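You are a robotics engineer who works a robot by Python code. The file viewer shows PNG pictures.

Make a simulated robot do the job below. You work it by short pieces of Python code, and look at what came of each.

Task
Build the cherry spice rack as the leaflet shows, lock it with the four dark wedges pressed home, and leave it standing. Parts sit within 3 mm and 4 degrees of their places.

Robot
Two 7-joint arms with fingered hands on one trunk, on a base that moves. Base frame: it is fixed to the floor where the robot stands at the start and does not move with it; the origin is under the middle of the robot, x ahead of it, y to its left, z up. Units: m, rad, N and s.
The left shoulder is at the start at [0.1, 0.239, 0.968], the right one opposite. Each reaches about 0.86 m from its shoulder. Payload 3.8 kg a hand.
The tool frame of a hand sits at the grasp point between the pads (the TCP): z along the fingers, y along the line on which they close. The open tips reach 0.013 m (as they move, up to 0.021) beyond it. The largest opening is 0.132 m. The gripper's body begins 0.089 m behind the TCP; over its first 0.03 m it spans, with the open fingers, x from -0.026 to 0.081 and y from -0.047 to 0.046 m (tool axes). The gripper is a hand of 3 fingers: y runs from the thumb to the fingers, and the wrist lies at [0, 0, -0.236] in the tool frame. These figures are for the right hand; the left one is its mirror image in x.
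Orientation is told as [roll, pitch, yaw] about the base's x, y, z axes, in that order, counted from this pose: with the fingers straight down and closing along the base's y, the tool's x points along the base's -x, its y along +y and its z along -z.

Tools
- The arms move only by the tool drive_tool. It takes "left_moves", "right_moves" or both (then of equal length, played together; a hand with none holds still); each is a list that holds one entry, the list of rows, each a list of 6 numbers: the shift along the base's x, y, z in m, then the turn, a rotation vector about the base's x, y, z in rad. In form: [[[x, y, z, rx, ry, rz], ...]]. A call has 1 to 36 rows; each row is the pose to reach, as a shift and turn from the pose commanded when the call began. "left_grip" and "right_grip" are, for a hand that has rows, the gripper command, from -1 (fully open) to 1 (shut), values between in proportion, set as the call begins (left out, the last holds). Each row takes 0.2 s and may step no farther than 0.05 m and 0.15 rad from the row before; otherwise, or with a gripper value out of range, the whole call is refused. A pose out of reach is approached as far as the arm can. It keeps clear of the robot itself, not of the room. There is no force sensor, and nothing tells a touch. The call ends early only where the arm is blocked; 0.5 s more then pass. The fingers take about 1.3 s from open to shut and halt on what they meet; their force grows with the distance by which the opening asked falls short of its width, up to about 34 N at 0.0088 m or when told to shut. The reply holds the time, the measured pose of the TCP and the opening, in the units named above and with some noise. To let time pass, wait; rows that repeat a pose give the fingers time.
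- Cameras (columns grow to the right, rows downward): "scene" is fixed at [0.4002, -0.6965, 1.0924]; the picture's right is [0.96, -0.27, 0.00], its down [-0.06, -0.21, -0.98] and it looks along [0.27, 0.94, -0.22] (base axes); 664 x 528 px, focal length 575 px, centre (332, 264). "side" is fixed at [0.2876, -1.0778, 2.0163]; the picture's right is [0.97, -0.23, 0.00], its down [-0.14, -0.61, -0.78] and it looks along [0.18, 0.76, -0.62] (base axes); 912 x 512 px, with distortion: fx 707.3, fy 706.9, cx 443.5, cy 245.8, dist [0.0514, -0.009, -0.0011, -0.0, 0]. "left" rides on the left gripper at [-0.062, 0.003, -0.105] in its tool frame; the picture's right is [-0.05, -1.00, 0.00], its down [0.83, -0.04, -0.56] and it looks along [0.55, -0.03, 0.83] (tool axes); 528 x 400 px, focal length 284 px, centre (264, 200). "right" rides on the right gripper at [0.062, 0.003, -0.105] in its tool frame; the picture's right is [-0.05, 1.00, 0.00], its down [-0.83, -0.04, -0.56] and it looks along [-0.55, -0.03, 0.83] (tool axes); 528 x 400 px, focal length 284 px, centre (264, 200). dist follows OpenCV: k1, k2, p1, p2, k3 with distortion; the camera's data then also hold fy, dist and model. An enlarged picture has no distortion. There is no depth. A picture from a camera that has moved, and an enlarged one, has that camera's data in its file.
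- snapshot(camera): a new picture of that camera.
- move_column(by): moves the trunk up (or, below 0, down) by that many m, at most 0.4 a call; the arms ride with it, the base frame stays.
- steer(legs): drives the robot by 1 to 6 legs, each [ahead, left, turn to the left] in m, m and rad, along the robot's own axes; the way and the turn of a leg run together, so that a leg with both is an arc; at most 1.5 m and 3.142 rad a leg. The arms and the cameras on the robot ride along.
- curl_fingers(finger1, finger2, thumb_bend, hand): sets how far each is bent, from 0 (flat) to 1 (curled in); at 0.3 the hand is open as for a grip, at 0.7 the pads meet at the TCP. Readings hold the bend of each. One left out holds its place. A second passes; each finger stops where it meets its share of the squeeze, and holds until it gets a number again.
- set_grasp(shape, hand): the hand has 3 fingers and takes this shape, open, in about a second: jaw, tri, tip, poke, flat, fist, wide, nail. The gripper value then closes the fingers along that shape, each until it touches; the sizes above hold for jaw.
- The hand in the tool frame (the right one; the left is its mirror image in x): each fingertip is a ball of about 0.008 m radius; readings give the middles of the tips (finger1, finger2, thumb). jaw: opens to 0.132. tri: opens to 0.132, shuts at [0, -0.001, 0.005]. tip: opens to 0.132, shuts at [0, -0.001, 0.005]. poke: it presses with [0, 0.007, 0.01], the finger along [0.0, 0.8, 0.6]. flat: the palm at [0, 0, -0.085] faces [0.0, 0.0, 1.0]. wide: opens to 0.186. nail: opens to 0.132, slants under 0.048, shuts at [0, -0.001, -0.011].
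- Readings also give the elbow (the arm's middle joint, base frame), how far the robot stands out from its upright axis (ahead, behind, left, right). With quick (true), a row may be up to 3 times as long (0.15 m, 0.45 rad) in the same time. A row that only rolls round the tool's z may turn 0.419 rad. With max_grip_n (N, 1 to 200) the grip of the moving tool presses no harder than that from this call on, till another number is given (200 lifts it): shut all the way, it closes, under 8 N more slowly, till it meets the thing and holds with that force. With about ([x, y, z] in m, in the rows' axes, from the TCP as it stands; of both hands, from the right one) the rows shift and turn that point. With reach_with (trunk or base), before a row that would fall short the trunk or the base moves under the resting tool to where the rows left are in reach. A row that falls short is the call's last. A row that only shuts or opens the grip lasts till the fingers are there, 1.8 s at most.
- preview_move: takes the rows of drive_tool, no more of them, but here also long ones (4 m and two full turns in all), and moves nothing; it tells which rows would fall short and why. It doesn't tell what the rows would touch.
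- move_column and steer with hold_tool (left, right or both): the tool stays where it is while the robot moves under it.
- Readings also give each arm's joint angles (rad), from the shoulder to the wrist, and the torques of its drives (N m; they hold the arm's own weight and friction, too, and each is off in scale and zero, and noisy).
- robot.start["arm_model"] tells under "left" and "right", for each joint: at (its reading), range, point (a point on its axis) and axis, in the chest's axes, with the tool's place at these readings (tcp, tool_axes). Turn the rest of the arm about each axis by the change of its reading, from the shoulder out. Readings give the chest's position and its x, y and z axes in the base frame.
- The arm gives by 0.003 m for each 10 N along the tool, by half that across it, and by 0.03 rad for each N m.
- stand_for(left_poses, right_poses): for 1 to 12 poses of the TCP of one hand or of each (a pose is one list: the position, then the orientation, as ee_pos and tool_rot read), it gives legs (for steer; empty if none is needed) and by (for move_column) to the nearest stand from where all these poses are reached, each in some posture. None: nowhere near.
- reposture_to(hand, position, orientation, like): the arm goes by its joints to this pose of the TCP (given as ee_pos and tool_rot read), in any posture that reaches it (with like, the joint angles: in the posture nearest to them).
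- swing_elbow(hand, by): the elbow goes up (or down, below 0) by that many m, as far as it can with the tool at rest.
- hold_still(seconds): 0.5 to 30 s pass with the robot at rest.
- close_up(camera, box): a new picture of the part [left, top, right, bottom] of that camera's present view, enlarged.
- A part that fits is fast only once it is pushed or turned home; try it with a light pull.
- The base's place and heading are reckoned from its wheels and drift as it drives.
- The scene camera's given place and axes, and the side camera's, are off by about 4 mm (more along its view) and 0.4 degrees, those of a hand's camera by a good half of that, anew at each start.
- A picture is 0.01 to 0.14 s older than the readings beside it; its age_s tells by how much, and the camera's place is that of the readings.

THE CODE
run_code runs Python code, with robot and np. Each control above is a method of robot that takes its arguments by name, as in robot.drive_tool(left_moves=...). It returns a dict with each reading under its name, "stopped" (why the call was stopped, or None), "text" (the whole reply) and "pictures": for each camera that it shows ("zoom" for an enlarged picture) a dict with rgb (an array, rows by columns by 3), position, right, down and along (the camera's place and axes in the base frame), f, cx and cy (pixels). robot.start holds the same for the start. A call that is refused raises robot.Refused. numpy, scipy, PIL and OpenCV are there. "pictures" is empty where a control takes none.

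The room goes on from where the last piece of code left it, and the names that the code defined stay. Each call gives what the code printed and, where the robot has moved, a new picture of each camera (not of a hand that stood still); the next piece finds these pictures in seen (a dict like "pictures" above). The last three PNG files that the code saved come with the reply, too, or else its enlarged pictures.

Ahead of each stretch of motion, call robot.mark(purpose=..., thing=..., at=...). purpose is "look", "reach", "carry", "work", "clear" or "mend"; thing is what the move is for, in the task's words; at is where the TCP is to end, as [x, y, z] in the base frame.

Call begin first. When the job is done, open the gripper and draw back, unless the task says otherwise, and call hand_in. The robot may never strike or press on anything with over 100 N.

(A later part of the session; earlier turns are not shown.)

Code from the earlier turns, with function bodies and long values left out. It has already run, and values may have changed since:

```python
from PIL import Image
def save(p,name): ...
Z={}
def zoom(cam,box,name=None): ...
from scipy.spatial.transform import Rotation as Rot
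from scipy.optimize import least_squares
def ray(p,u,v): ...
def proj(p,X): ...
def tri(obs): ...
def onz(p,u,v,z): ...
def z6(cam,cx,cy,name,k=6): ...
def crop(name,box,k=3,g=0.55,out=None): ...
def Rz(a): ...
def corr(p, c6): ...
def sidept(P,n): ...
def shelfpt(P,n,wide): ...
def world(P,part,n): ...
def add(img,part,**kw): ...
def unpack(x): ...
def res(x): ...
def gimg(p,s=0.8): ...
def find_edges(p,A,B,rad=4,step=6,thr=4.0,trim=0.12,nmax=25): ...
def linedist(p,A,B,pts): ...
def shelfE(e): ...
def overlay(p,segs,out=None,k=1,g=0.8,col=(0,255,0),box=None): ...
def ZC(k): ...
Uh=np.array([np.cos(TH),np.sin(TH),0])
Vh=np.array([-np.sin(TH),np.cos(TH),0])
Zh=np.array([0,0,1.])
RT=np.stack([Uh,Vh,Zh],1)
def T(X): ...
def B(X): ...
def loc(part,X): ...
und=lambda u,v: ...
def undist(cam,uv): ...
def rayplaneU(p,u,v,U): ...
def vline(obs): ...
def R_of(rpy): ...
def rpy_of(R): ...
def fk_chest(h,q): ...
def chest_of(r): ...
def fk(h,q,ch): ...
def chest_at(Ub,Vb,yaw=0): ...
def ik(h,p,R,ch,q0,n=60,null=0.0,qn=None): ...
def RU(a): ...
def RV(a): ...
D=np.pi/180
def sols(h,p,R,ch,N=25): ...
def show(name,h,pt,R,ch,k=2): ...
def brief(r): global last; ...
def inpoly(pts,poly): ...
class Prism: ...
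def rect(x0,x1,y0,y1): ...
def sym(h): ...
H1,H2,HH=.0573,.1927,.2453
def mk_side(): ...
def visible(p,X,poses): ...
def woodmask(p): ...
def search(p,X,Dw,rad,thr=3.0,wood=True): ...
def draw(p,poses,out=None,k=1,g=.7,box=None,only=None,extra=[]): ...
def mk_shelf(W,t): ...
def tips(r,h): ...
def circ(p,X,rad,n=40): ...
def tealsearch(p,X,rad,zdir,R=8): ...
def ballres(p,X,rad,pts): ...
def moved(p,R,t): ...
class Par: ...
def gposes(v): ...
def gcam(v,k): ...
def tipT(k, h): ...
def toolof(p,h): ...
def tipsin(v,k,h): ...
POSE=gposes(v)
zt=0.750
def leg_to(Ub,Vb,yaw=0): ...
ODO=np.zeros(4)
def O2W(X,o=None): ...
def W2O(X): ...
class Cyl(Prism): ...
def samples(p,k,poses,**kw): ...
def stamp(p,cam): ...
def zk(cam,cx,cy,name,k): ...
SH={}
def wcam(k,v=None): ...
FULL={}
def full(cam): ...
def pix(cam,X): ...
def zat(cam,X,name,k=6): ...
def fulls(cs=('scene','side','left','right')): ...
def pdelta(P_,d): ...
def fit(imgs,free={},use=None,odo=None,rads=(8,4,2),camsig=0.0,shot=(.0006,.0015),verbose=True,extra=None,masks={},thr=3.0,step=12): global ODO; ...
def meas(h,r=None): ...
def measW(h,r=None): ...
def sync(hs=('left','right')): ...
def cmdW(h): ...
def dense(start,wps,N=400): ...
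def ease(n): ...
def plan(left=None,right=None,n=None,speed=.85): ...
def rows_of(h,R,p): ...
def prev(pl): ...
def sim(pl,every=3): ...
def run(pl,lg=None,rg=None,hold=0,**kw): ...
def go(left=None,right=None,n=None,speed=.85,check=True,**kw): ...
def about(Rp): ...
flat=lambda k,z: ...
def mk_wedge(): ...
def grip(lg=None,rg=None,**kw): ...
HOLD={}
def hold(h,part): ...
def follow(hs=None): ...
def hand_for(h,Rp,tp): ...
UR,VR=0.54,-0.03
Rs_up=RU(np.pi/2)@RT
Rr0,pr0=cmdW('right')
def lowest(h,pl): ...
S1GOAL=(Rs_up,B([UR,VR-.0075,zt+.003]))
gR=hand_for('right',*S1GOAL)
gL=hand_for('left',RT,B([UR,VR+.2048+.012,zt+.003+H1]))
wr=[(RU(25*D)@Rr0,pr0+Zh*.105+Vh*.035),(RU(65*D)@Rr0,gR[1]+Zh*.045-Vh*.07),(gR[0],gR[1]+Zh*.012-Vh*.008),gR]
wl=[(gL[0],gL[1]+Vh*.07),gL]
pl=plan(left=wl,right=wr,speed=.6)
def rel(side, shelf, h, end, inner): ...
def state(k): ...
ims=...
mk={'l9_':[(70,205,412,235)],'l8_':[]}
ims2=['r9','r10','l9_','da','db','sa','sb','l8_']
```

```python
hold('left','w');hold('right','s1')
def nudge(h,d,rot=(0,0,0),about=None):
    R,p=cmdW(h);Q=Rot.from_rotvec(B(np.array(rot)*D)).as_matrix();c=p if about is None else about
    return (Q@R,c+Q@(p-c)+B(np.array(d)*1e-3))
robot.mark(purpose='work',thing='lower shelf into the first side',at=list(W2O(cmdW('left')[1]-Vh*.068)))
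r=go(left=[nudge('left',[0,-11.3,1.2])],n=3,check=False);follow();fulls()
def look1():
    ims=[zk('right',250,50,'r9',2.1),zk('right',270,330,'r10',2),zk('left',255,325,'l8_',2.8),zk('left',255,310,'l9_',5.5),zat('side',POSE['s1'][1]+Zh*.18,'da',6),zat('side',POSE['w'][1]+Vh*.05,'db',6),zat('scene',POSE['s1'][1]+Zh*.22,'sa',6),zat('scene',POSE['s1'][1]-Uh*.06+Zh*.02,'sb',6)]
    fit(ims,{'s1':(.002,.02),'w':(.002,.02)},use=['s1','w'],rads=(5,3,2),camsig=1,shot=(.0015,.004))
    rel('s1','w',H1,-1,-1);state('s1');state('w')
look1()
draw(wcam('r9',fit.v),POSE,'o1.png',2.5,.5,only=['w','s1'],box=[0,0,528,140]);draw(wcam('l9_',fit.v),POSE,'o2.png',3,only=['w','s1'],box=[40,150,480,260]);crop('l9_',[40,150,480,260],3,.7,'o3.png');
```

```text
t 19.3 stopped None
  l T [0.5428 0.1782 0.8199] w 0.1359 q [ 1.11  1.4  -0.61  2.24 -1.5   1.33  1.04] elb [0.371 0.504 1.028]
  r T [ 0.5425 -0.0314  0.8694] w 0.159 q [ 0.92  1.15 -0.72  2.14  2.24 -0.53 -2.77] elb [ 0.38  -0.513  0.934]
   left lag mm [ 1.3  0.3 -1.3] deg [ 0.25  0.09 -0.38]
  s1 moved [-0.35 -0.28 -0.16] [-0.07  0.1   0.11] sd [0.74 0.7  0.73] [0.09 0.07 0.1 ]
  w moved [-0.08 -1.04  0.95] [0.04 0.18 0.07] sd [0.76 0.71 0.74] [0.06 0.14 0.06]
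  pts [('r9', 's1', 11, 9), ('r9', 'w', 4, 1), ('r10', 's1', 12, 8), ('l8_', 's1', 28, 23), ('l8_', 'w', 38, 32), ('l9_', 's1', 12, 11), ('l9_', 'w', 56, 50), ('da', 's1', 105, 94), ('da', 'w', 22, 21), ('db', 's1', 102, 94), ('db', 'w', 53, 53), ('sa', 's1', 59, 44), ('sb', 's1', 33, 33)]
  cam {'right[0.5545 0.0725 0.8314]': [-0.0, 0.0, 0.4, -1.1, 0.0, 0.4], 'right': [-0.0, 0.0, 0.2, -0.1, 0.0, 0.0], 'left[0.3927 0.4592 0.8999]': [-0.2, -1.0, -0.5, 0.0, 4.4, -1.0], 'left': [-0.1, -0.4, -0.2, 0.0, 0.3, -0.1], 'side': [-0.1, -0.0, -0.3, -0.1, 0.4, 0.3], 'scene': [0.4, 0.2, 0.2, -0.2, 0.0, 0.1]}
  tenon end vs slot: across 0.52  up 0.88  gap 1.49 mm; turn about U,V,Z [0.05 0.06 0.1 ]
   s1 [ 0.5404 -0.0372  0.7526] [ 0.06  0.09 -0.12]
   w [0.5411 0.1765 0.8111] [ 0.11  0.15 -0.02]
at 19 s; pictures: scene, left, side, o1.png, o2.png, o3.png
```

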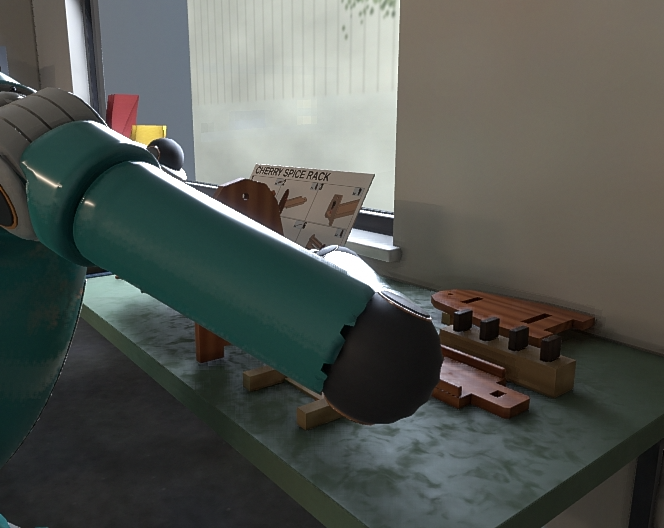

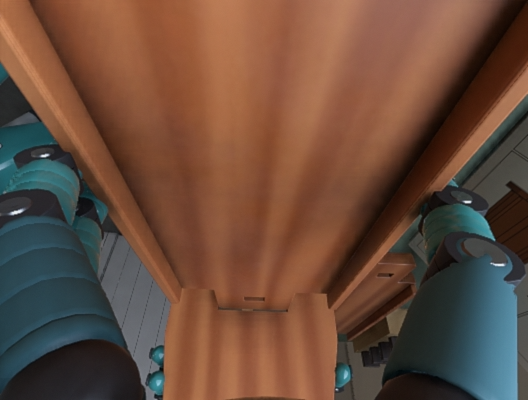

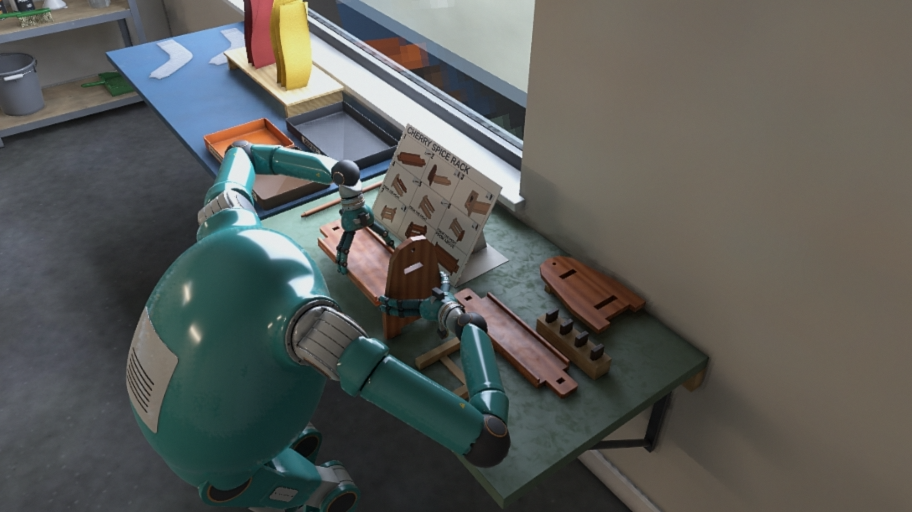

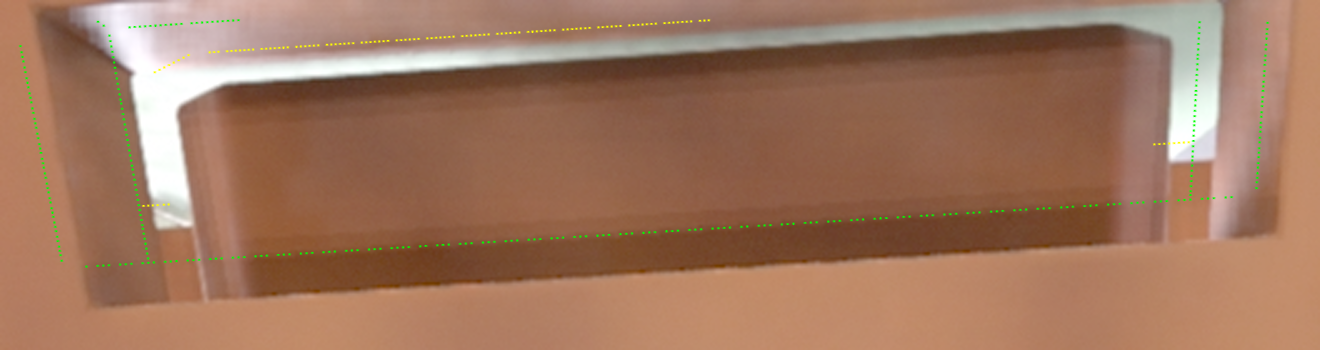

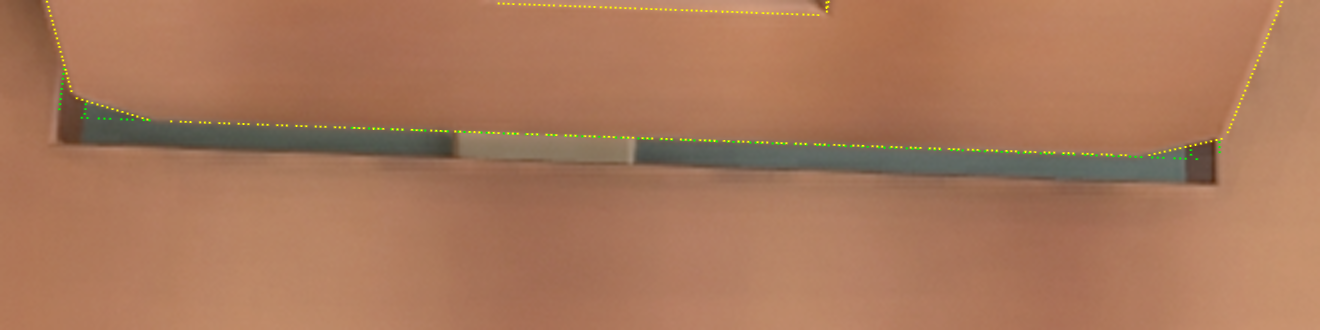

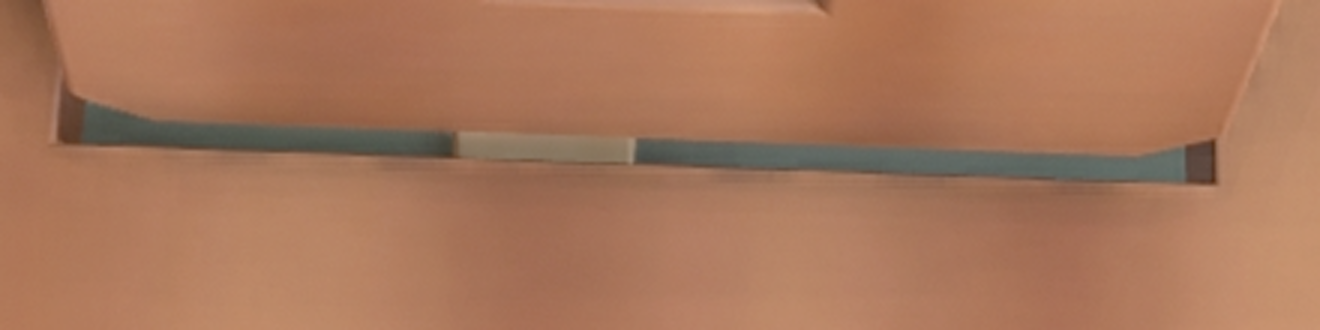

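```python
LASTSH={}
def stamp(p,cam):
    p['cam']=cam;p['odo']=ODO.copy()
    if cam in('left','right'):
        p['shot']=cam+str(np.round(p['position'],4))
        if p['shot'] not in SH:SH[p['shot']]=LASTSH.get(cam,np.zeros(6)).copy()
    return p
def fit(imgs,free={},use=None,odo=None,rads=(12,8,4,2),camsig=1.0,shot=(.001,.003),verbose=True,extra=None,masks={},thr=3.0,step=12,absorb=False):
    global ODO
    pa=Par();base=dict(POSE)
    for k,s_ in free.items():pa.add(k,np.zeros(6),np.array(s_ if len(s_)==6 else [s_[0]]*3+[s_[1]]*3))
    for k in imgs:
        p=Z[k]
        if 'shot' in p:
            if p['shot'] not in pa.ix:pa.add(p['shot'],SH.get(p['shot'],np.zeros(6)),np.array([shot[0]]*3+[shot[1]]*3))
        elif camsig and p['cam'] not in pa.ix:pa.add(p['cam'],np.zeros(6),np.array([.0005]*3+[.0005]*3)*camsig)
    if odo is not None:pa.add('odo',np.zeros(4),np.array(odo))
    x=np.array(pa.x);use=use or [k for k in POSE if k!='blk']
    PS=lambda v:{k:(pdelta(base[k],v[k]) if k in free else base[k]) for k in base}
    for rad in rads:
        v=pa.get(x);ps=PS(v);DD=[]
        for k in imgs:
            p=wcam(k,v)
            for part in use:
                X,Dl,_=samples(p,part,ps,step=step,maxn=12)
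                if len(X)==0:continue
                R,t=ps[part];m,n,ok=search(p,X@R.T+t,Dl@R.T,rad,thr,wood=not part.startswith('k'))
                for bx in masks.get(k,[]):ok&=~((m[:,0]>bx[0])&(m[:,0]<bx[2])&(m[:,1]>bx[1])&(m[:,1]<bx[3]))
                if ok.sum()>2:DD.append((k,part,X[ok],m[ok],n[ok],len(X)))
        sc=max(.7,rad/2.5)
        def f(x,raw=False):
            v=pa.get(x);ps=PS(v);cc={k:wcam(k,v) for k in imgs}
            rs=[((proj(cc[k],X@ps[part][0].T+ps[part][1])-m)*n).sum(1) for k,part,X,m,n,_ in DD]
            if raw:return rs
            r=np.concatenate(rs);r=np.sign(r)*np.sqrt(np.log1p((r/sc)**2))*.7*max(1,sc/1.5)
            return np.r_[r,(x-pa.mu)/pa.sig,extra(ps) if extra else []]
        so=least_squares(f,x,x_scale=1e-3,max_nfev=15);x=so.x
    v=pa.get(x);ps=PS(v);sd=pa.get(np.sqrt(np.diag(np.linalg.inv(so.jac.T@so.jac))));rs=f(x,True)
    for k in free:
        POSE[k]=ps[k]
        if verbose:print(' ',k,'moved',(v[k][:3]*1e3).round(2),(v[k][3:]/D).round(2),'sd',(sd[k][:3]*1e3).round(1),(sd[k][3:]/D).round(2))
    for k in imgs:
        if 'shot' in Z[k]:SH[Z[k]['shot']]=v[Z[k]['shot']];LASTSH[Z[k]['cam']]=v[Z[k]['shot']].copy()
    if odo is not None:
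        ODO=ODO+v.pop('odo')
        for p in [Z[k] for k in imgs]+list(FULL.values()):p['odo']=ODO.copy()
        print('  ODO',ODO,'sd',sd['odo'])
    if verbose:
        print('  in/found/all',' '.join('%s:%s %d/%d/%d'%(d[0],d[1],(np.abs(r)<1).sum(),len(r),d[5]) for d,r in zip(DD,rs)))
        print('  cam',{k[:5]:(a*1e3).round(1).tolist() for k,a in v.items() if k not in free})
    fit.v=v;fit.DD=DD;fit.last=([(Z[d[0]],)+d[1:5] for d in DD],dict(POSE))
follow()
SH[Z['r9']['shot']]=np.array([-1.2,-1.6,.7,4.2,-1.3,.3])*1e-3;SH[Z['l9_']['shot']]=np.array([-1.1,-2.3,-1.6,-.3,4.6,2.3])*1e-3
fit(['r9','r10','l9_','da','db','sa','sb','l8_'],{'s1':(.002,.02),'w':(.002,.02)},use=['s1','w'],rads=(16,10,6,3,2),shot=(.002,.005))
rel('s1','w',H1,-1,-1);state('s1');state('w')
draw(wcam('r9',fit.v),POSE,'o1.png',2.5,.5,only=['w','s1'],box=[0,0,528,140]);draw(wcam('l9_',fit.v),POSE,'o2.png',3,only=['w','s1'],box=[40,150,480,260]);
```

```text
s1 moved [-0.55 -0.12  0.26] [-0.01  0.02  0.04] sd [0.5 0.5 0.5] [0.08 0.06 0.09]
  w moved [-0.01  0.61  0.11] [ 0.   -0.    0.02] sd [0.5 0.5 0.5] [0.05 0.11 0.04]
  in/found/all r9:s1 41/56/57 r9:w 15/16/16 r10:s1 25/57/61 l9_:s1 17/18/18 l9_:w 54/56/59 da:s1 96/109/156 da:w 23/25/36 db:s1 94/105/112 db:w 55/56/70 sa:s1 50/62/157 sb:s1 36/36/97 l8_:s1 30/31/41 l8_:w 36/40/46
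  cam {'right': [-1.3, -1.5, 0.6, 4.9, 1.6, 0.7], 'left[': [0.2, -2.6, -1.0, 0.2, 4.0, 2.3], 'side': [0.0, 0.0, -0.2, -0.0, 0.0, 0.2], 'scene': [0.1, -0.0, -0.0, 0.0, 0.0, -0.0]}
  tenon end vs slot: across 0.71  up -0.25  gap 3.05 mm; turn about U,V,Z [-0.06 -0.04  0.12]
   s1 [ 0.5402 -0.037   0.753 ] [ 0.12  0.01 -0.19]
   w [0.5411 0.1782 0.8103] [ 0.07 -0.03 -0.06]
at 19 s; pictures: o1.png, o2.png
```

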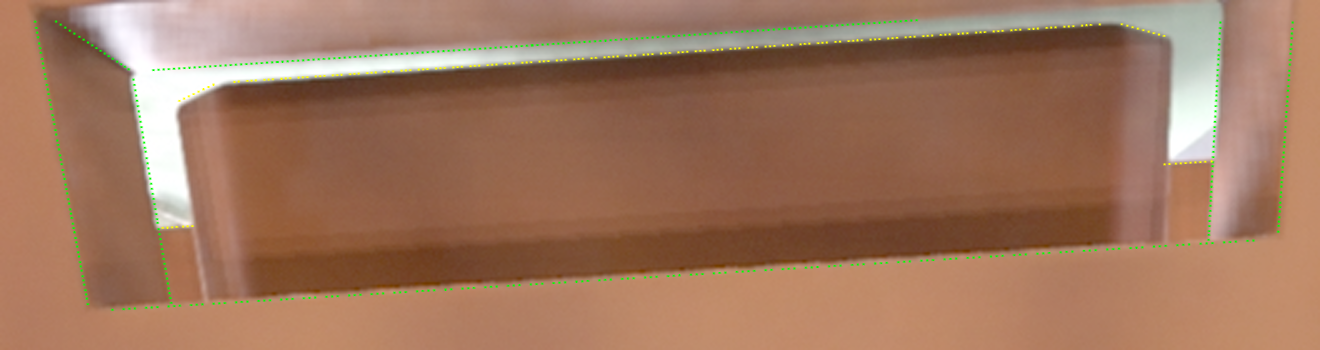

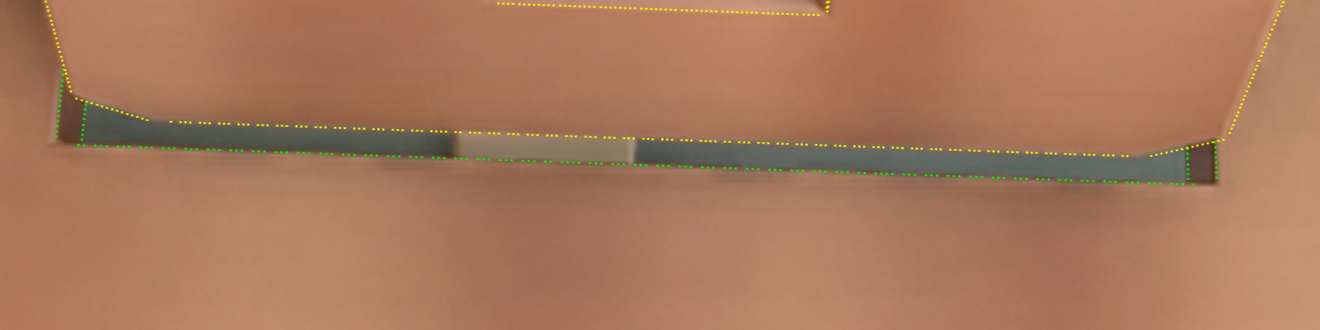

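```python
hold('left','w');hold('right','s1')
r=go(left=[nudge('left',[-.6,-1.5,.15]),nudge('left',[-.6,-9,.15])],n=3,check=False);follow();fulls()
def look1(rads=(12,8,4,2)):
    ims=[zk('right',250,50,'r9',2.1),zk('right',270,330,'r10',2),zk('left',255,325,'l8_',2.8),zk('left',255,310,'l9_',5.5),zat('side',POSE['s1'][1]+Zh*.18,'da',6),zat('side',POSE['w'][1]+Vh*.05,'db',6),zat('scene',POSE['s1'][1]+Zh*.22,'sa',6),zat('scene',POSE['s1'][1]-Uh*.06+Zh*.02,'sb',6)]
    fit(ims,{'s1':(.002,.02),'w':(.002,.02)},use=['s1','w'],rads=rads,shot=(.002,.005))
    rel('s1','w',H1,-1,-1);state('s1');state('w')
look1()
draw(wcam('r9',fit.v),POSE,'o1.png',2.5,.5,only=['w','s1'],box=[0,0,528,140]);draw(wcam('l9_',fit.v),POSE,'o2.png',3,only=['w','s1'],box=[40,110,480,260]);
```

```text
t 20.1 stopped None
  l T [0.5413 0.1692 0.8206] w 0.1359 q [ 1.13  1.38 -0.62  2.25 -1.52  1.34  1.08] elb [0.378 0.498 1.022]
  r T [ 0.5423 -0.0314  0.8693] w 0.159 q [ 0.92  1.15 -0.72  2.14  2.24 -0.53 -2.77] elb [ 0.38  -0.513  0.934]
   left lag mm [ 0.3  0.3 -0.8] deg [ 0.02  0.2  -0.31]
  s1 moved [-0.22 -0.17 -0.23] [-0.09  0.06  0.02] sd [0.5 0.5 0.5] [0.09 0.06 0.09]
  w moved [-0.6   0.47 -0.47] [-0.16  0.01  0.02] sd [0.5 0.5 0.5] [0.05 0.14 0.05]
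  in/found/all r9:s1 40/40/42 r9:w 13/14/14 r10:s1 32/52/61 l8_:s1 26/26/32 l8_:w 24/26/33 l9_:s1 14/14/14 l9_:w 36/42/44 da:s1 99/111/156 da:w 22/24/45 db:s1 97/110/114 db:w 52/56/71 sa:s1 49/62/157 sb:s1 36/36/87
  cam {'right': [-1.2, -1.6, 0.9, 4.2, 1.1, 1.7], 'left[': [-0.4, -0.8, -2.6, 1.6, 1.5, 3.1], 'side': [0.0, 0.0, -0.2, -0.1, 0.1, 0.2], 'scene': [0.1, 0.1, 0.0, -0.1, 0.0, -0.1]}
  tenon end vs slot: across -0.22  up 0.25  gap -5.40 mm; turn about U,V,Z [-0.13 -0.09  0.13]
   s1 [ 0.5399 -0.0372  0.7528] [ 0.04  0.07 -0.17]
   w [0.5399 0.1696 0.81  ] [-0.1  -0.02 -0.04]
at 20 s; pictures: scene, left, side, o1.png, o2.png
```

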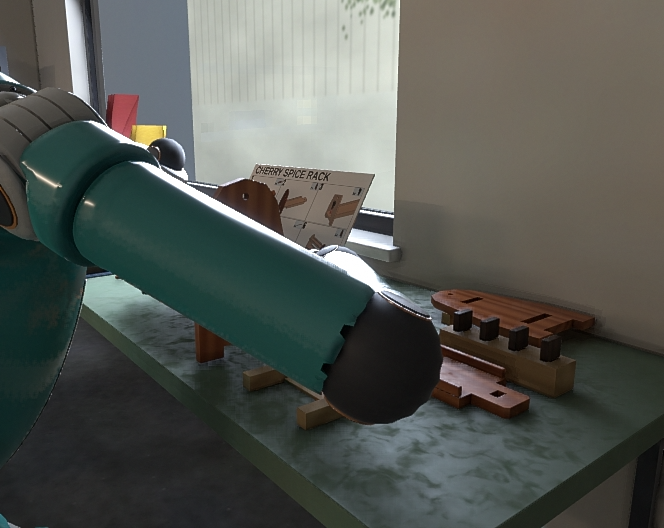

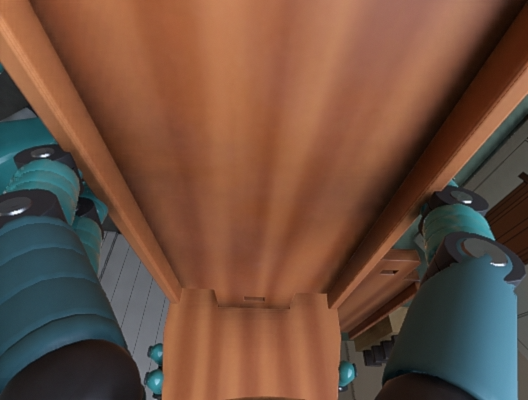

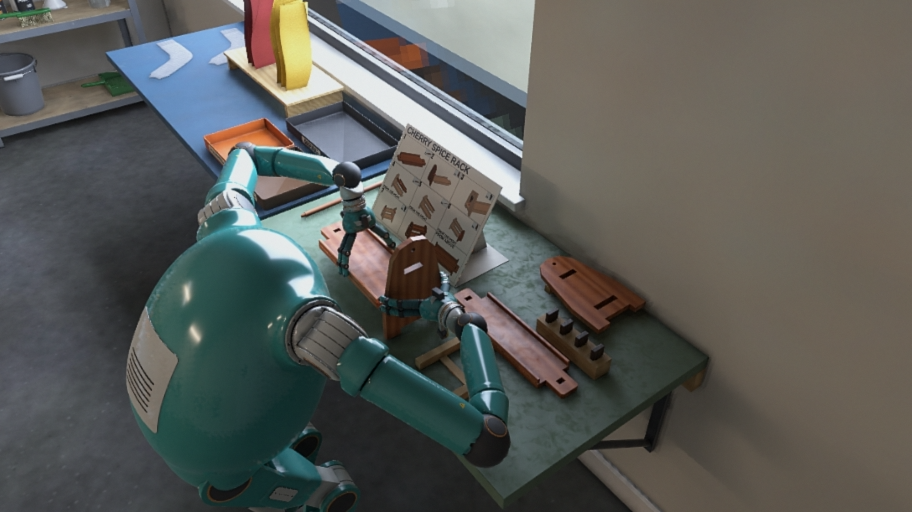

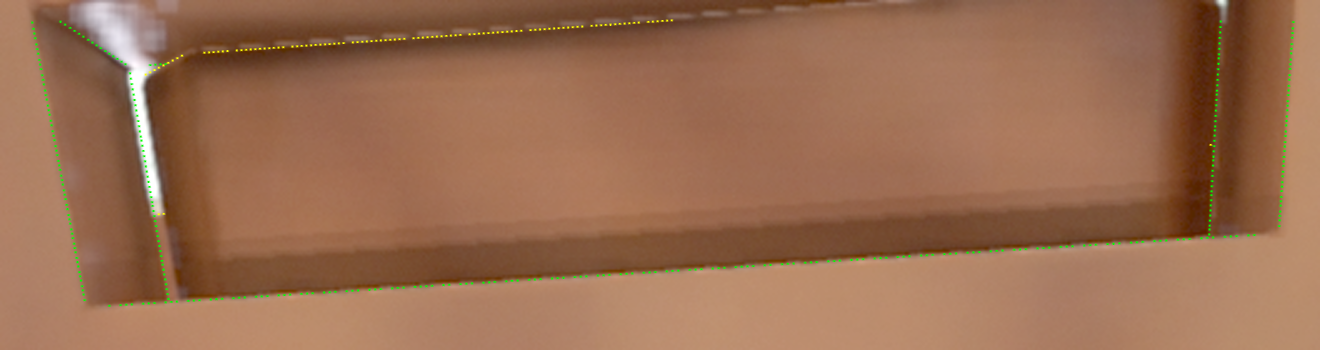

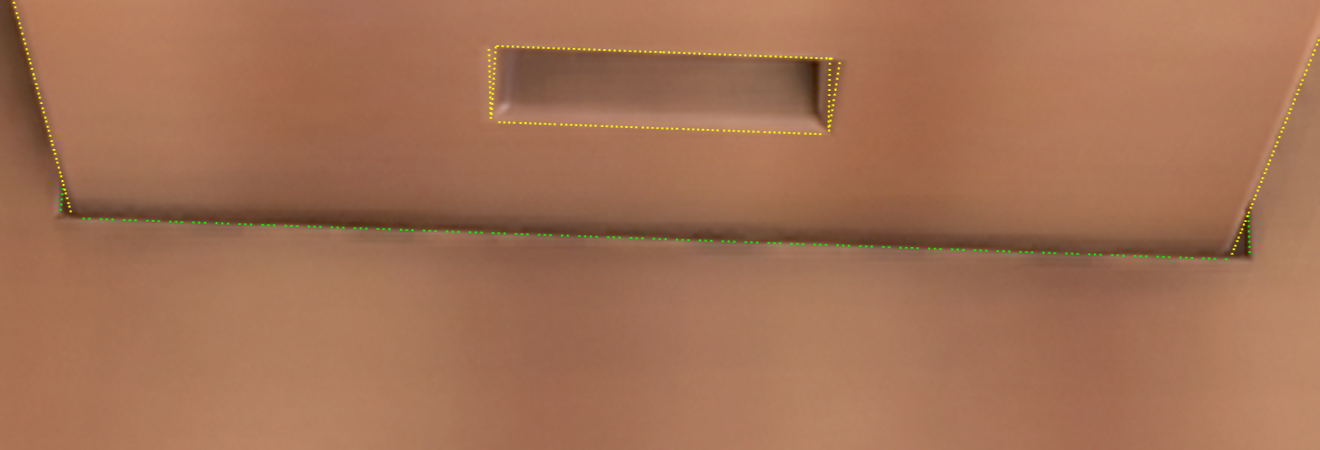

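```python
hold('left','w');hold('right','s1')
r=go(left=[nudge('left',[0.2,-50.3,-2.7])],right=[nudge('right',[0,0,-2.5])],n=9,check=False);follow();fulls()
print(r['left_joint torques'],r['right_joint torques'])
look1()
draw(wcam('r9',fit.v),POSE,'o1.png',2,.5,only=['w','s1']);draw(wcam('l9_',fit.v),POSE,'o2.png',2,only=['w','s1']);
```

```text
t 22.3 stopped None
  l T [0.5427 0.1181 0.8185] w 0.1358 q [ 1.24  1.21 -0.7   2.25 -1.61  1.41  1.24] elb [0.419 0.466 0.997]
  r T [ 0.5436 -0.0318  0.868 ] w 0.1591 q [ 0.86  1.09 -0.63  2.13  2.13 -0.6  -2.69] elb [ 0.367 -0.508  0.913]
   left lag mm [ 1.3 -0.5 -0.2] deg [ 0.19  0.09 -0.21]
   right lag mm [ 0.6 -0.4  1.5] deg [-0.1  -0.06  0.25]
[12.63, 4.82, 7.53, 1.83, 0.62, -1.32, 0.17] [9.08, 5.29, 3.12, 3.12, 0.39, 0.63, -0.08]
  s1 moved [ 0.65 -2.63  0.2 ] [-1.17 -0.08  0.17] sd [0.5 0.6 0.5] [0.1  0.07 0.09]
  w moved [ 0.43  0.31 -0.97] [0.07 0.07 0.08] sd [0.6 0.7 0.6] [0.05 0.16 0.06]
  in/found/all r9:s1 4/8/14 r9:w 35/41/45 r10:s1 35/45/51 l8_:s1 11/11/12 l9_:s1 12/12/14 da:s1 97/100/148 da:w 34/35/69 db:s1 101/103/137 db:w 49/53/74 sa:s1 78/94/156 sb:s1 11/11/71
  cam {'right': [-0.5, -1.5, 0.3, 1.3, 1.7, -0.2], 'left[': [0.1, -1.4, 0.5, 2.2, 1.1, 3.0], 'side': [-0.0, -0.0, -0.3, -0.0, -0.1, 0.2], 'scene': [-0.1, -0.0, 0.2, 0.1, -0.1, -0.1]}
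  tenon end vs slot: across 0.14  up -2.27  gap -53.90 mm; turn about U,V,Z [1.11 0.06 0.05]
   s1 [ 0.5406 -0.0398  0.7505] [-1.13 -0.01 -0.  ]
   w [0.5406 0.1197 0.8063] [-0.03  0.05  0.04]
at 22 s; pictures: scene, left, side, o1.png, o2.png
```

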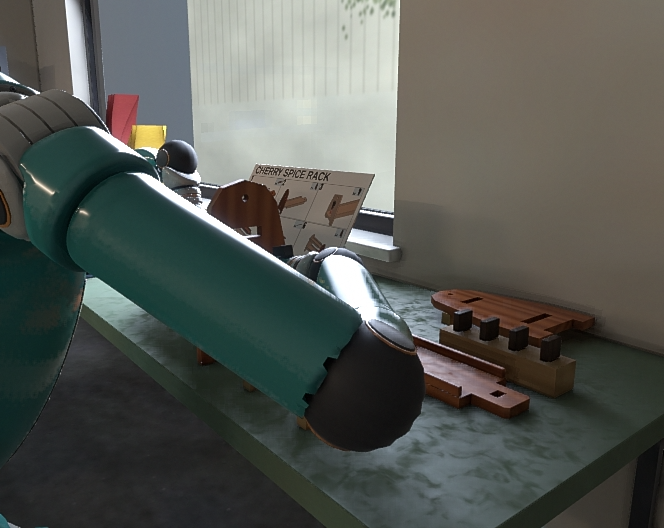

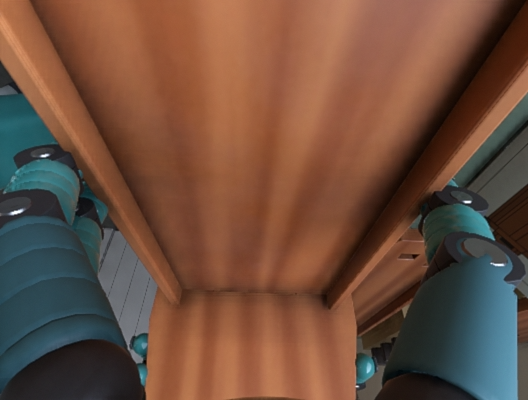

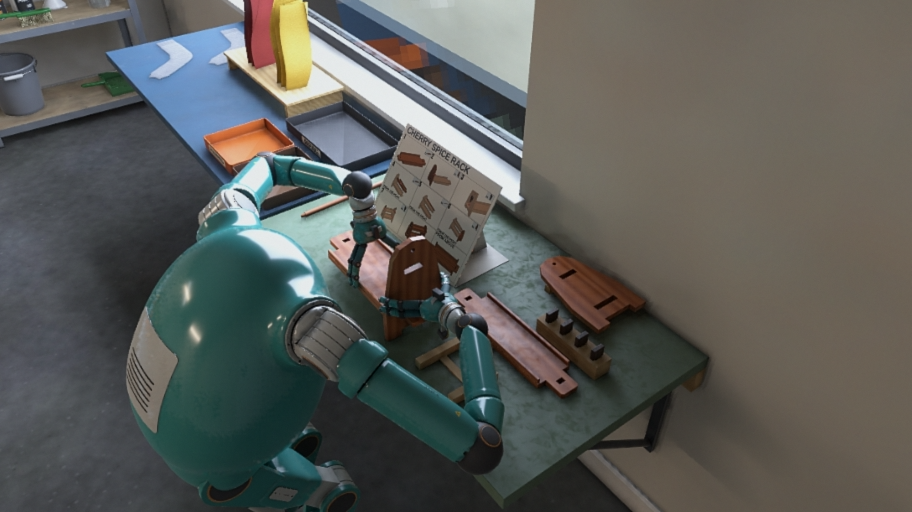

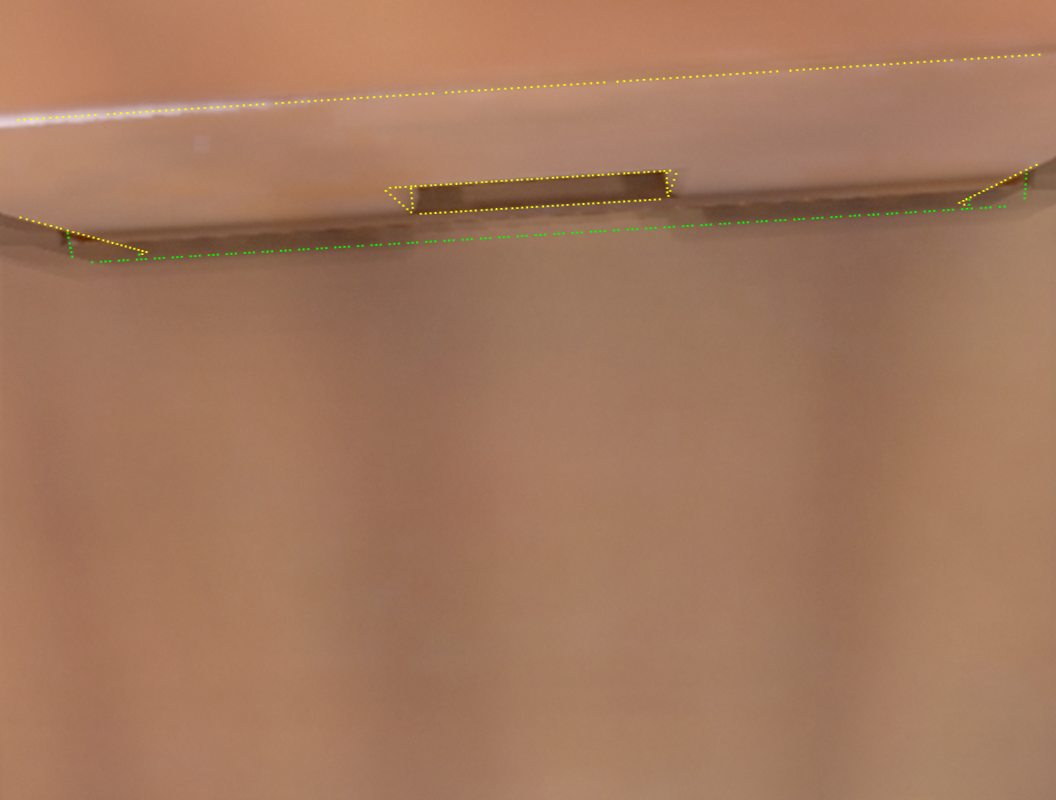

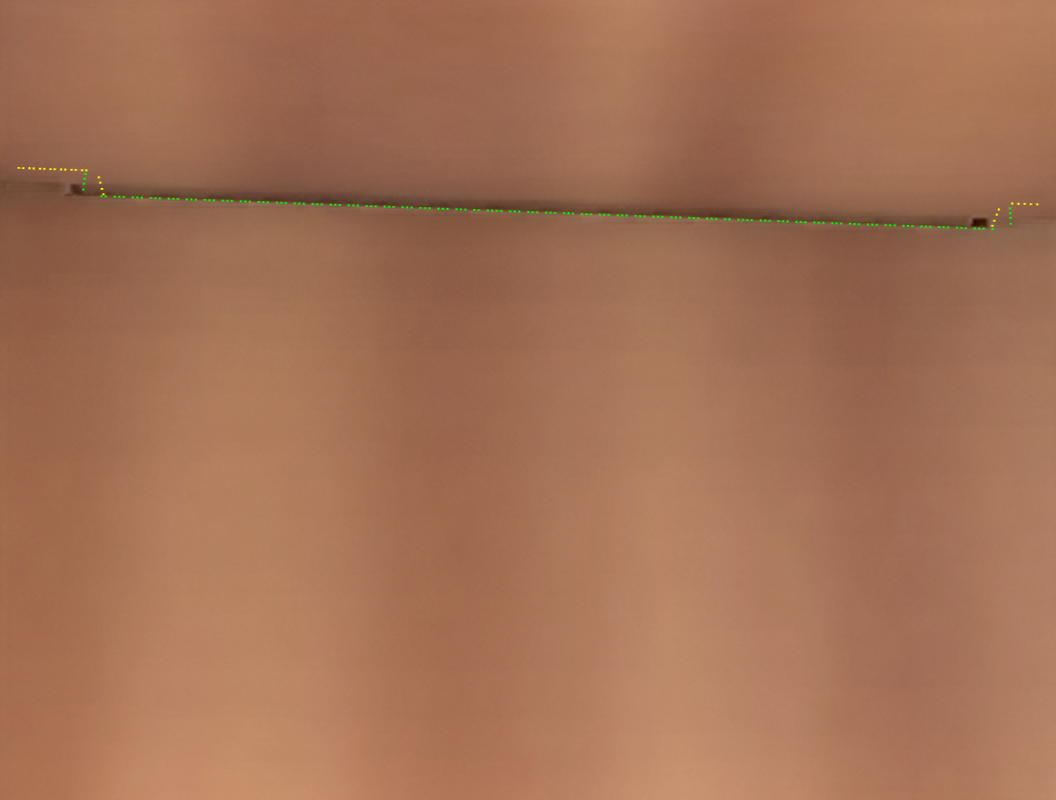

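```python
def injoint(side,shelf,h,end,inner,s=.0003,gap=None):
    def e(ps):
        Rs,ts=ps[side];Rw,tw=ps[shelf];p=Rs.T@(tw+Rw@[0,end*.1573,0]-ts);rv=Rot.from_matrix(Rs.T@Rw@(Rs_up.T@RT).T).as_rotvec()
        o=[p[0]/(s*1.5),(p[1]-h)/s,rv[2]/.005]
        if gap:o.append(p[2]/gap)
        return o
    return e
ims=['r9','r10','da','db','sa','sb',zk('left',255,330,'l8_',2.2),zk('left',175,300,'l9_',6),zk('left',335,302,'l10',6),zk('right',264,200,'r11',1)]
fit(ims,{'s1':(.002,.02),'w':(.002,.02)},use=['s1','w'],rads=(12,8,4,2),shot=(.002,.005),extra=injoint('s1','w',H1,-1,-1))
rel('s1','w',H1,-1,-1);state('s1');state('w')
draw(wcam('r11',fit.v),POSE,'o1.png',2,.5,only=['w','s1'])
Image.fromarray(np.hstack([crop('l9_',[0,0,528,400],1.3,.7),crop('l10',[0,0,528,400],1.3,.7)])).save('o2.png')
draw(wcam('db',fit.v),POSE,'o3.png',1.4,only=['w','s1']);
```

```text
s1 moved [-0.19 -0.73 -0.13] [-0.12  0.08  0.02] sd [0.5 0.5 0.5] [0.07 0.06 0.09]
  w moved [-0.12 -0.5   0.56] [-0.17  0.04 -0.06] sd [0.5 0.6 0.5] [0.04 0.1  0.05]
  in/found/all r9:s1 11/12/14 r9:w 34/39/42 r10:s1 33/46/51 da:s1 96/100/147 da:w 34/36/67 db:s1 99/101/137 db:w 49/54/74 sa:s1 79/95/156 sb:s1 11/11/70 l8_:s1 27/30/44 l8_:w 6/6/10 l9_:s1 12/12/13 l9_:w 4/4/10 l10:s1 9/9/9 l10:w 6/6/10 r11:s1 47/51/62 r11:w 21/28/36
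  cam {'right': [-0.1, -0.5, 0.8, 2.8, 0.2, -0.0], 'side': [-0.0, 0.0, -0.2, -0.1, 0.0, 0.2], 'scene': [0.1, 0.0, 0.0, -0.0, -0.0, -0.1], 'left[': [0.8, -2.4, -1.7, 0.9, 3.1, 0.4]}
  tenon end vs slot: across -0.08  up -1.06  gap -53.81 mm; turn about U,V,Z [ 1.05  0.02 -0.03]
   s1 [ 0.5404 -0.0406  0.7503] [-1.25  0.07  0.01]
   w [0.5405 0.1192 0.8069] [-0.2   0.09 -0.01]
at 22 s; pictures: o1.png, o2.png, o3.png
```

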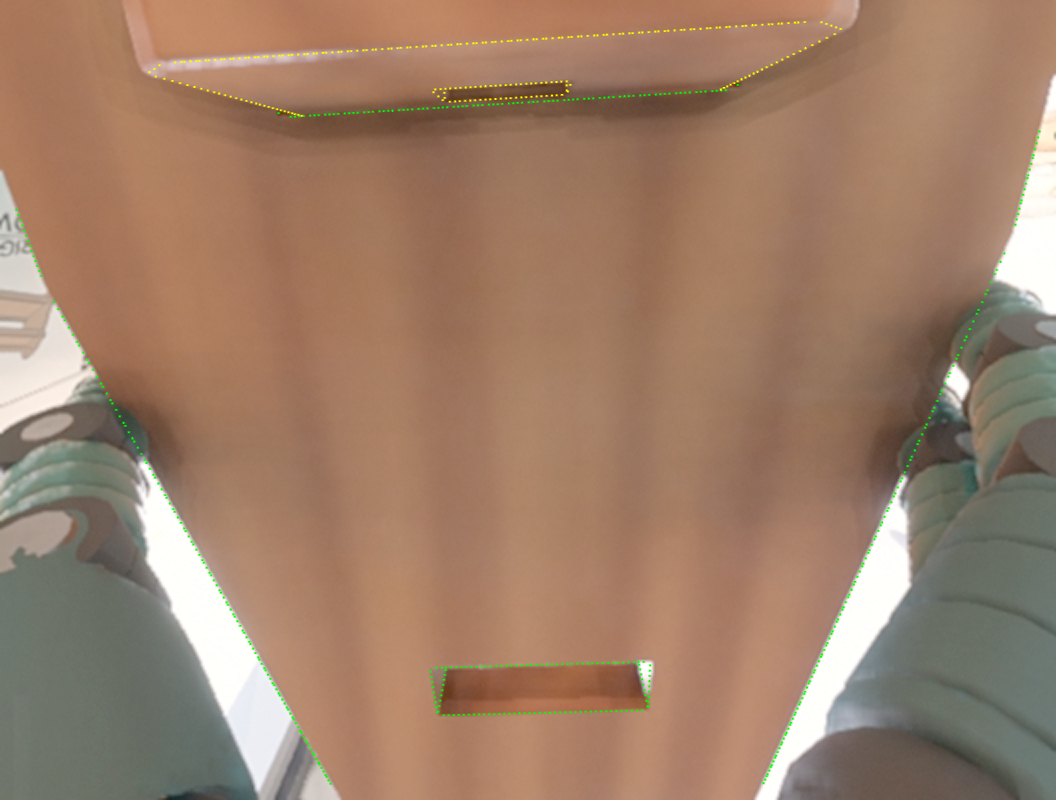

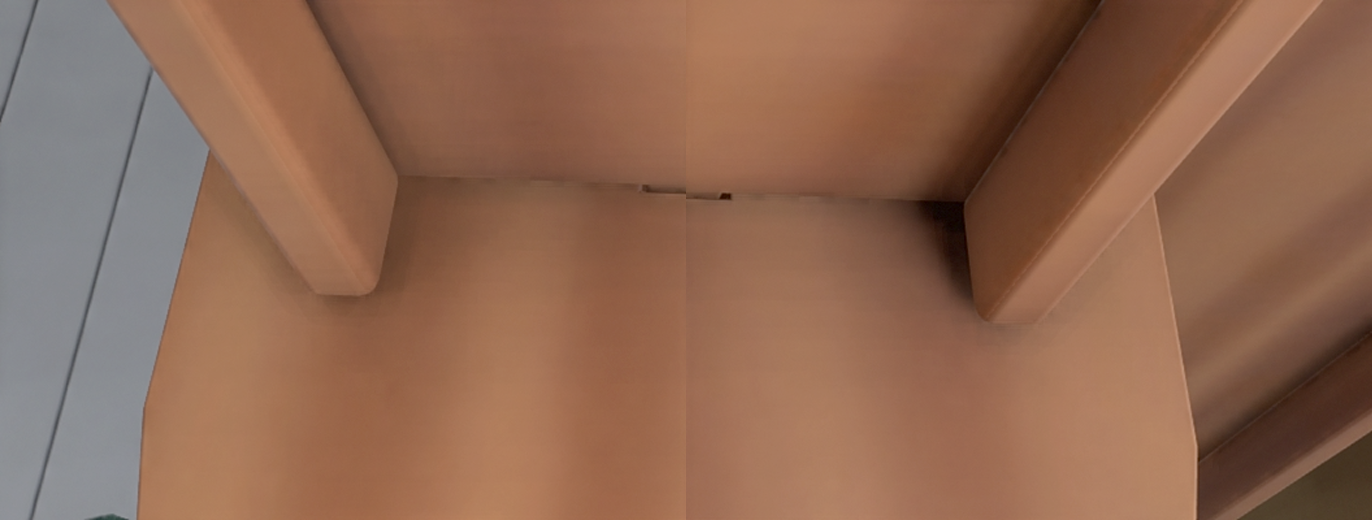

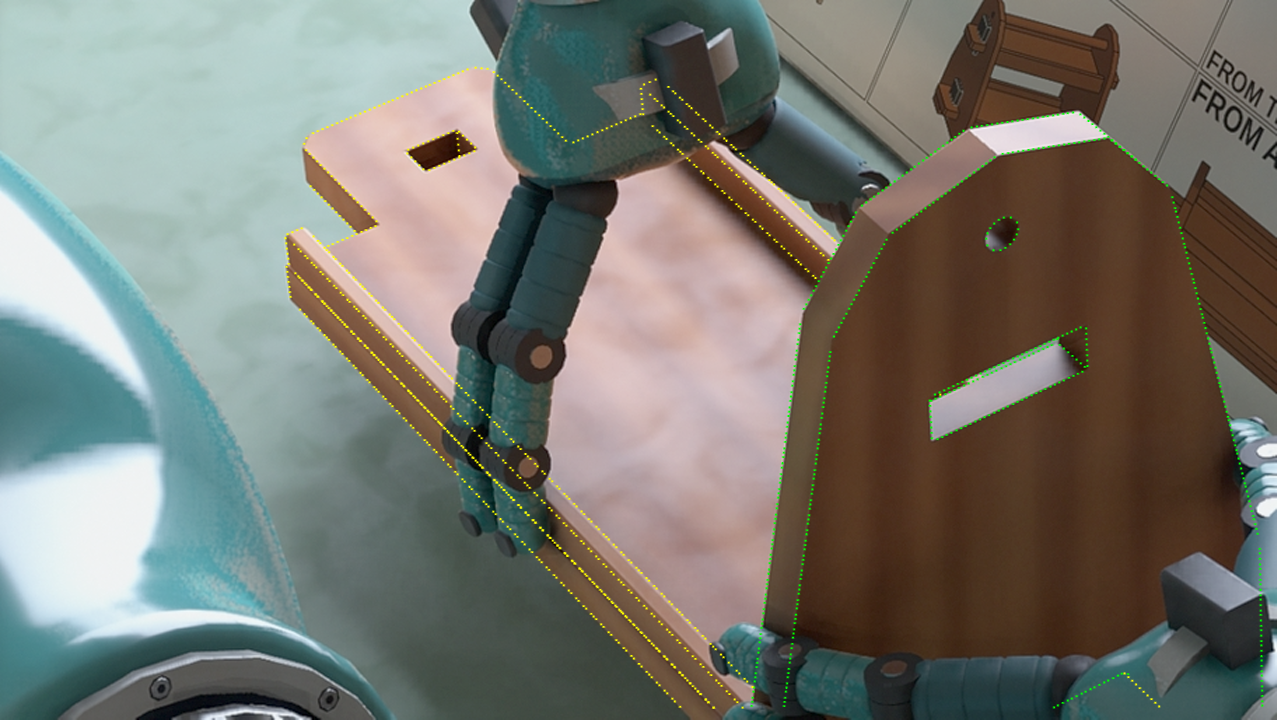

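```python
hold('left','w');hold('right','s1')
slot=POSE['s1'][1]+POSE['s1'][0]@[0,H1,0]
r=go(right=[nudge('right',[0,.3,0],[1.25,0,0],about=slot)],n=2,check=False)
robot.mark(purpose='clear',thing='first side',at=list(W2O(cmdW('right')[1]-Vh*.06+Zh*.03)))
r=grip(rg=-1);follow(['right']);del HOLD['right']
r=go(right=[nudge('right',[0,-25,8]),nudge('right',[8,-70,35],[-8,0,0])],n=4);fulls()
ims=[zk('right',264,200,'r11',1),zat('right',slot-Vh*.02,'r9',2.5),zk('left',255,330,'l8_',2.2),zk('left',175,300,'l9_',6),zk('left',335,302,'l10',6),zat('side',POSE['s1'][1]+Zh*.18,'da',6),zat('side',POSE['w'][1]+Vh*.05,'db',6),zat('side',slot,'dc',6),zat('scene',POSE['s1'][1]+Zh*.22,'sa',6),zat('scene',slot,'sb',5)]
fit(ims,{'s1':(.002,.02),'w':(.002,.02)},use=['s1','w'],rads=(16,10,6,3,2),shot=(.002,.005),extra=injoint('s1','w',H1,-1,-1))
rel('s1','w',H1,-1,-1);state('s1');state('w')
draw(wcam('r9',fit.v),POSE,'o1.png',2,.5,only=['w','s1']);draw(wcam('dc',fit.v),POSE,'o2.png',1.3,.6,only=['w','s1']);
```

```text
t 23.0 stopped None
  l T [0.5416 0.1185 0.819 ] w 0.1358 q [ 1.24  1.21 -0.7   2.26 -1.61  1.41  1.24] elb [0.419 0.466 0.997]
  r T [ 0.5443 -0.0343  0.8673] w 0.1591 q [ 0.83  1.07 -0.61  2.12  2.15 -0.61 -2.73] elb [ 0.365 -0.505  0.908]
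   right lag mm [ 1.3 -1.8  0.6] deg [-0.09 -0.1   0.14]
t 24.1 stopped None
  l T [0.5416 0.1181 0.8189] w 0.1358 q [ 1.24  1.21 -0.71  2.26 -1.61  1.41  1.24] elb [0.421 0.468 0.993]
  r T [ 0.5438 -0.0334  0.8658] w 0.186 q [ 0.83  1.06 -0.61  2.12  2.15 -0.61 -2.74] elb [ 0.361 -0.506  0.902]
   right [[0.0126, 0.1018, -0.0122], [-0.0119, 0.1021, -0.0121], [0.0005, -0.1018, -0.0163]] [0.03, 0.02, 0.0]
4 rows: every row is in reach
t 25.4 stopped None
  l T [0.5416 0.1184 0.8188] w 0.1358 q [ 1.24  1.21 -0.71  2.26 -1.61  1.41  1.24] elb [0.42  0.468 0.994]
  r T [ 0.5499 -0.1028  0.901 ] w 0.1859 q [ 0.76  1.26 -0.38  2.15  2.23 -0.78 -2.64] elb [ 0.342 -0.544  0.958]
   right lag mm [-1.3 -0.4 -0.7] deg [ 0.23  0.09 -0.06]
  s1 moved [-0.14 -1.86 -0.02] [-0.12  0.    0.05] sd [0.5 0.6 0.5] [0.07 0.06 0.07]
  w moved [-0.27 -0.89  0.01] [ 0.03 -0.05 -0.01] sd [0.5 0.6 0.5] [0.05 0.12 0.04]
  in/found/all r11:s1 66/68/77 r9:s1 5/7/13 r9:w 10/10/13 l8_:s1 41/43/44 l8_:w 5/5/10 l9_:s1 13/14/14 l9_:w 4/5/11 l10:s1 10/10/10 l10:w 4/4/11 da:s1 107/120/146 da:w 32/35/66 db:s1 109/118/136 db:w 49/55/74 dc:s1 76/80/121 dc:w 23/27/74 sa:s1 39/54/157 sb:s1 21/21/128
  cam {'right': [-0.3, -0.9, 0.8, 2.9, -0.6, 0.0], 'left[': [0.1, -2.9, -2.8, 0.2, 5.0, 2.3], 'side': [-0.0, 0.0, -0.2, -0.0, 0.1, 0.0], 'scene': [0.1, 0.0, 0.1, -0.0, 0.0, 0.1]}
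  tenon end vs slot: across -0.27  up -0.20  gap -53.26 mm; turn about U,V,Z [-0.06 -0.03 -0.08]
   s1 [ 0.5403 -0.0409  0.7503] [-0.11  0.07  0.06]
   w [0.5402 0.1183 0.8069] [-0.17  0.04 -0.02]
at 25 s; pictures: scene, right, side, o1.png, o2.png
```

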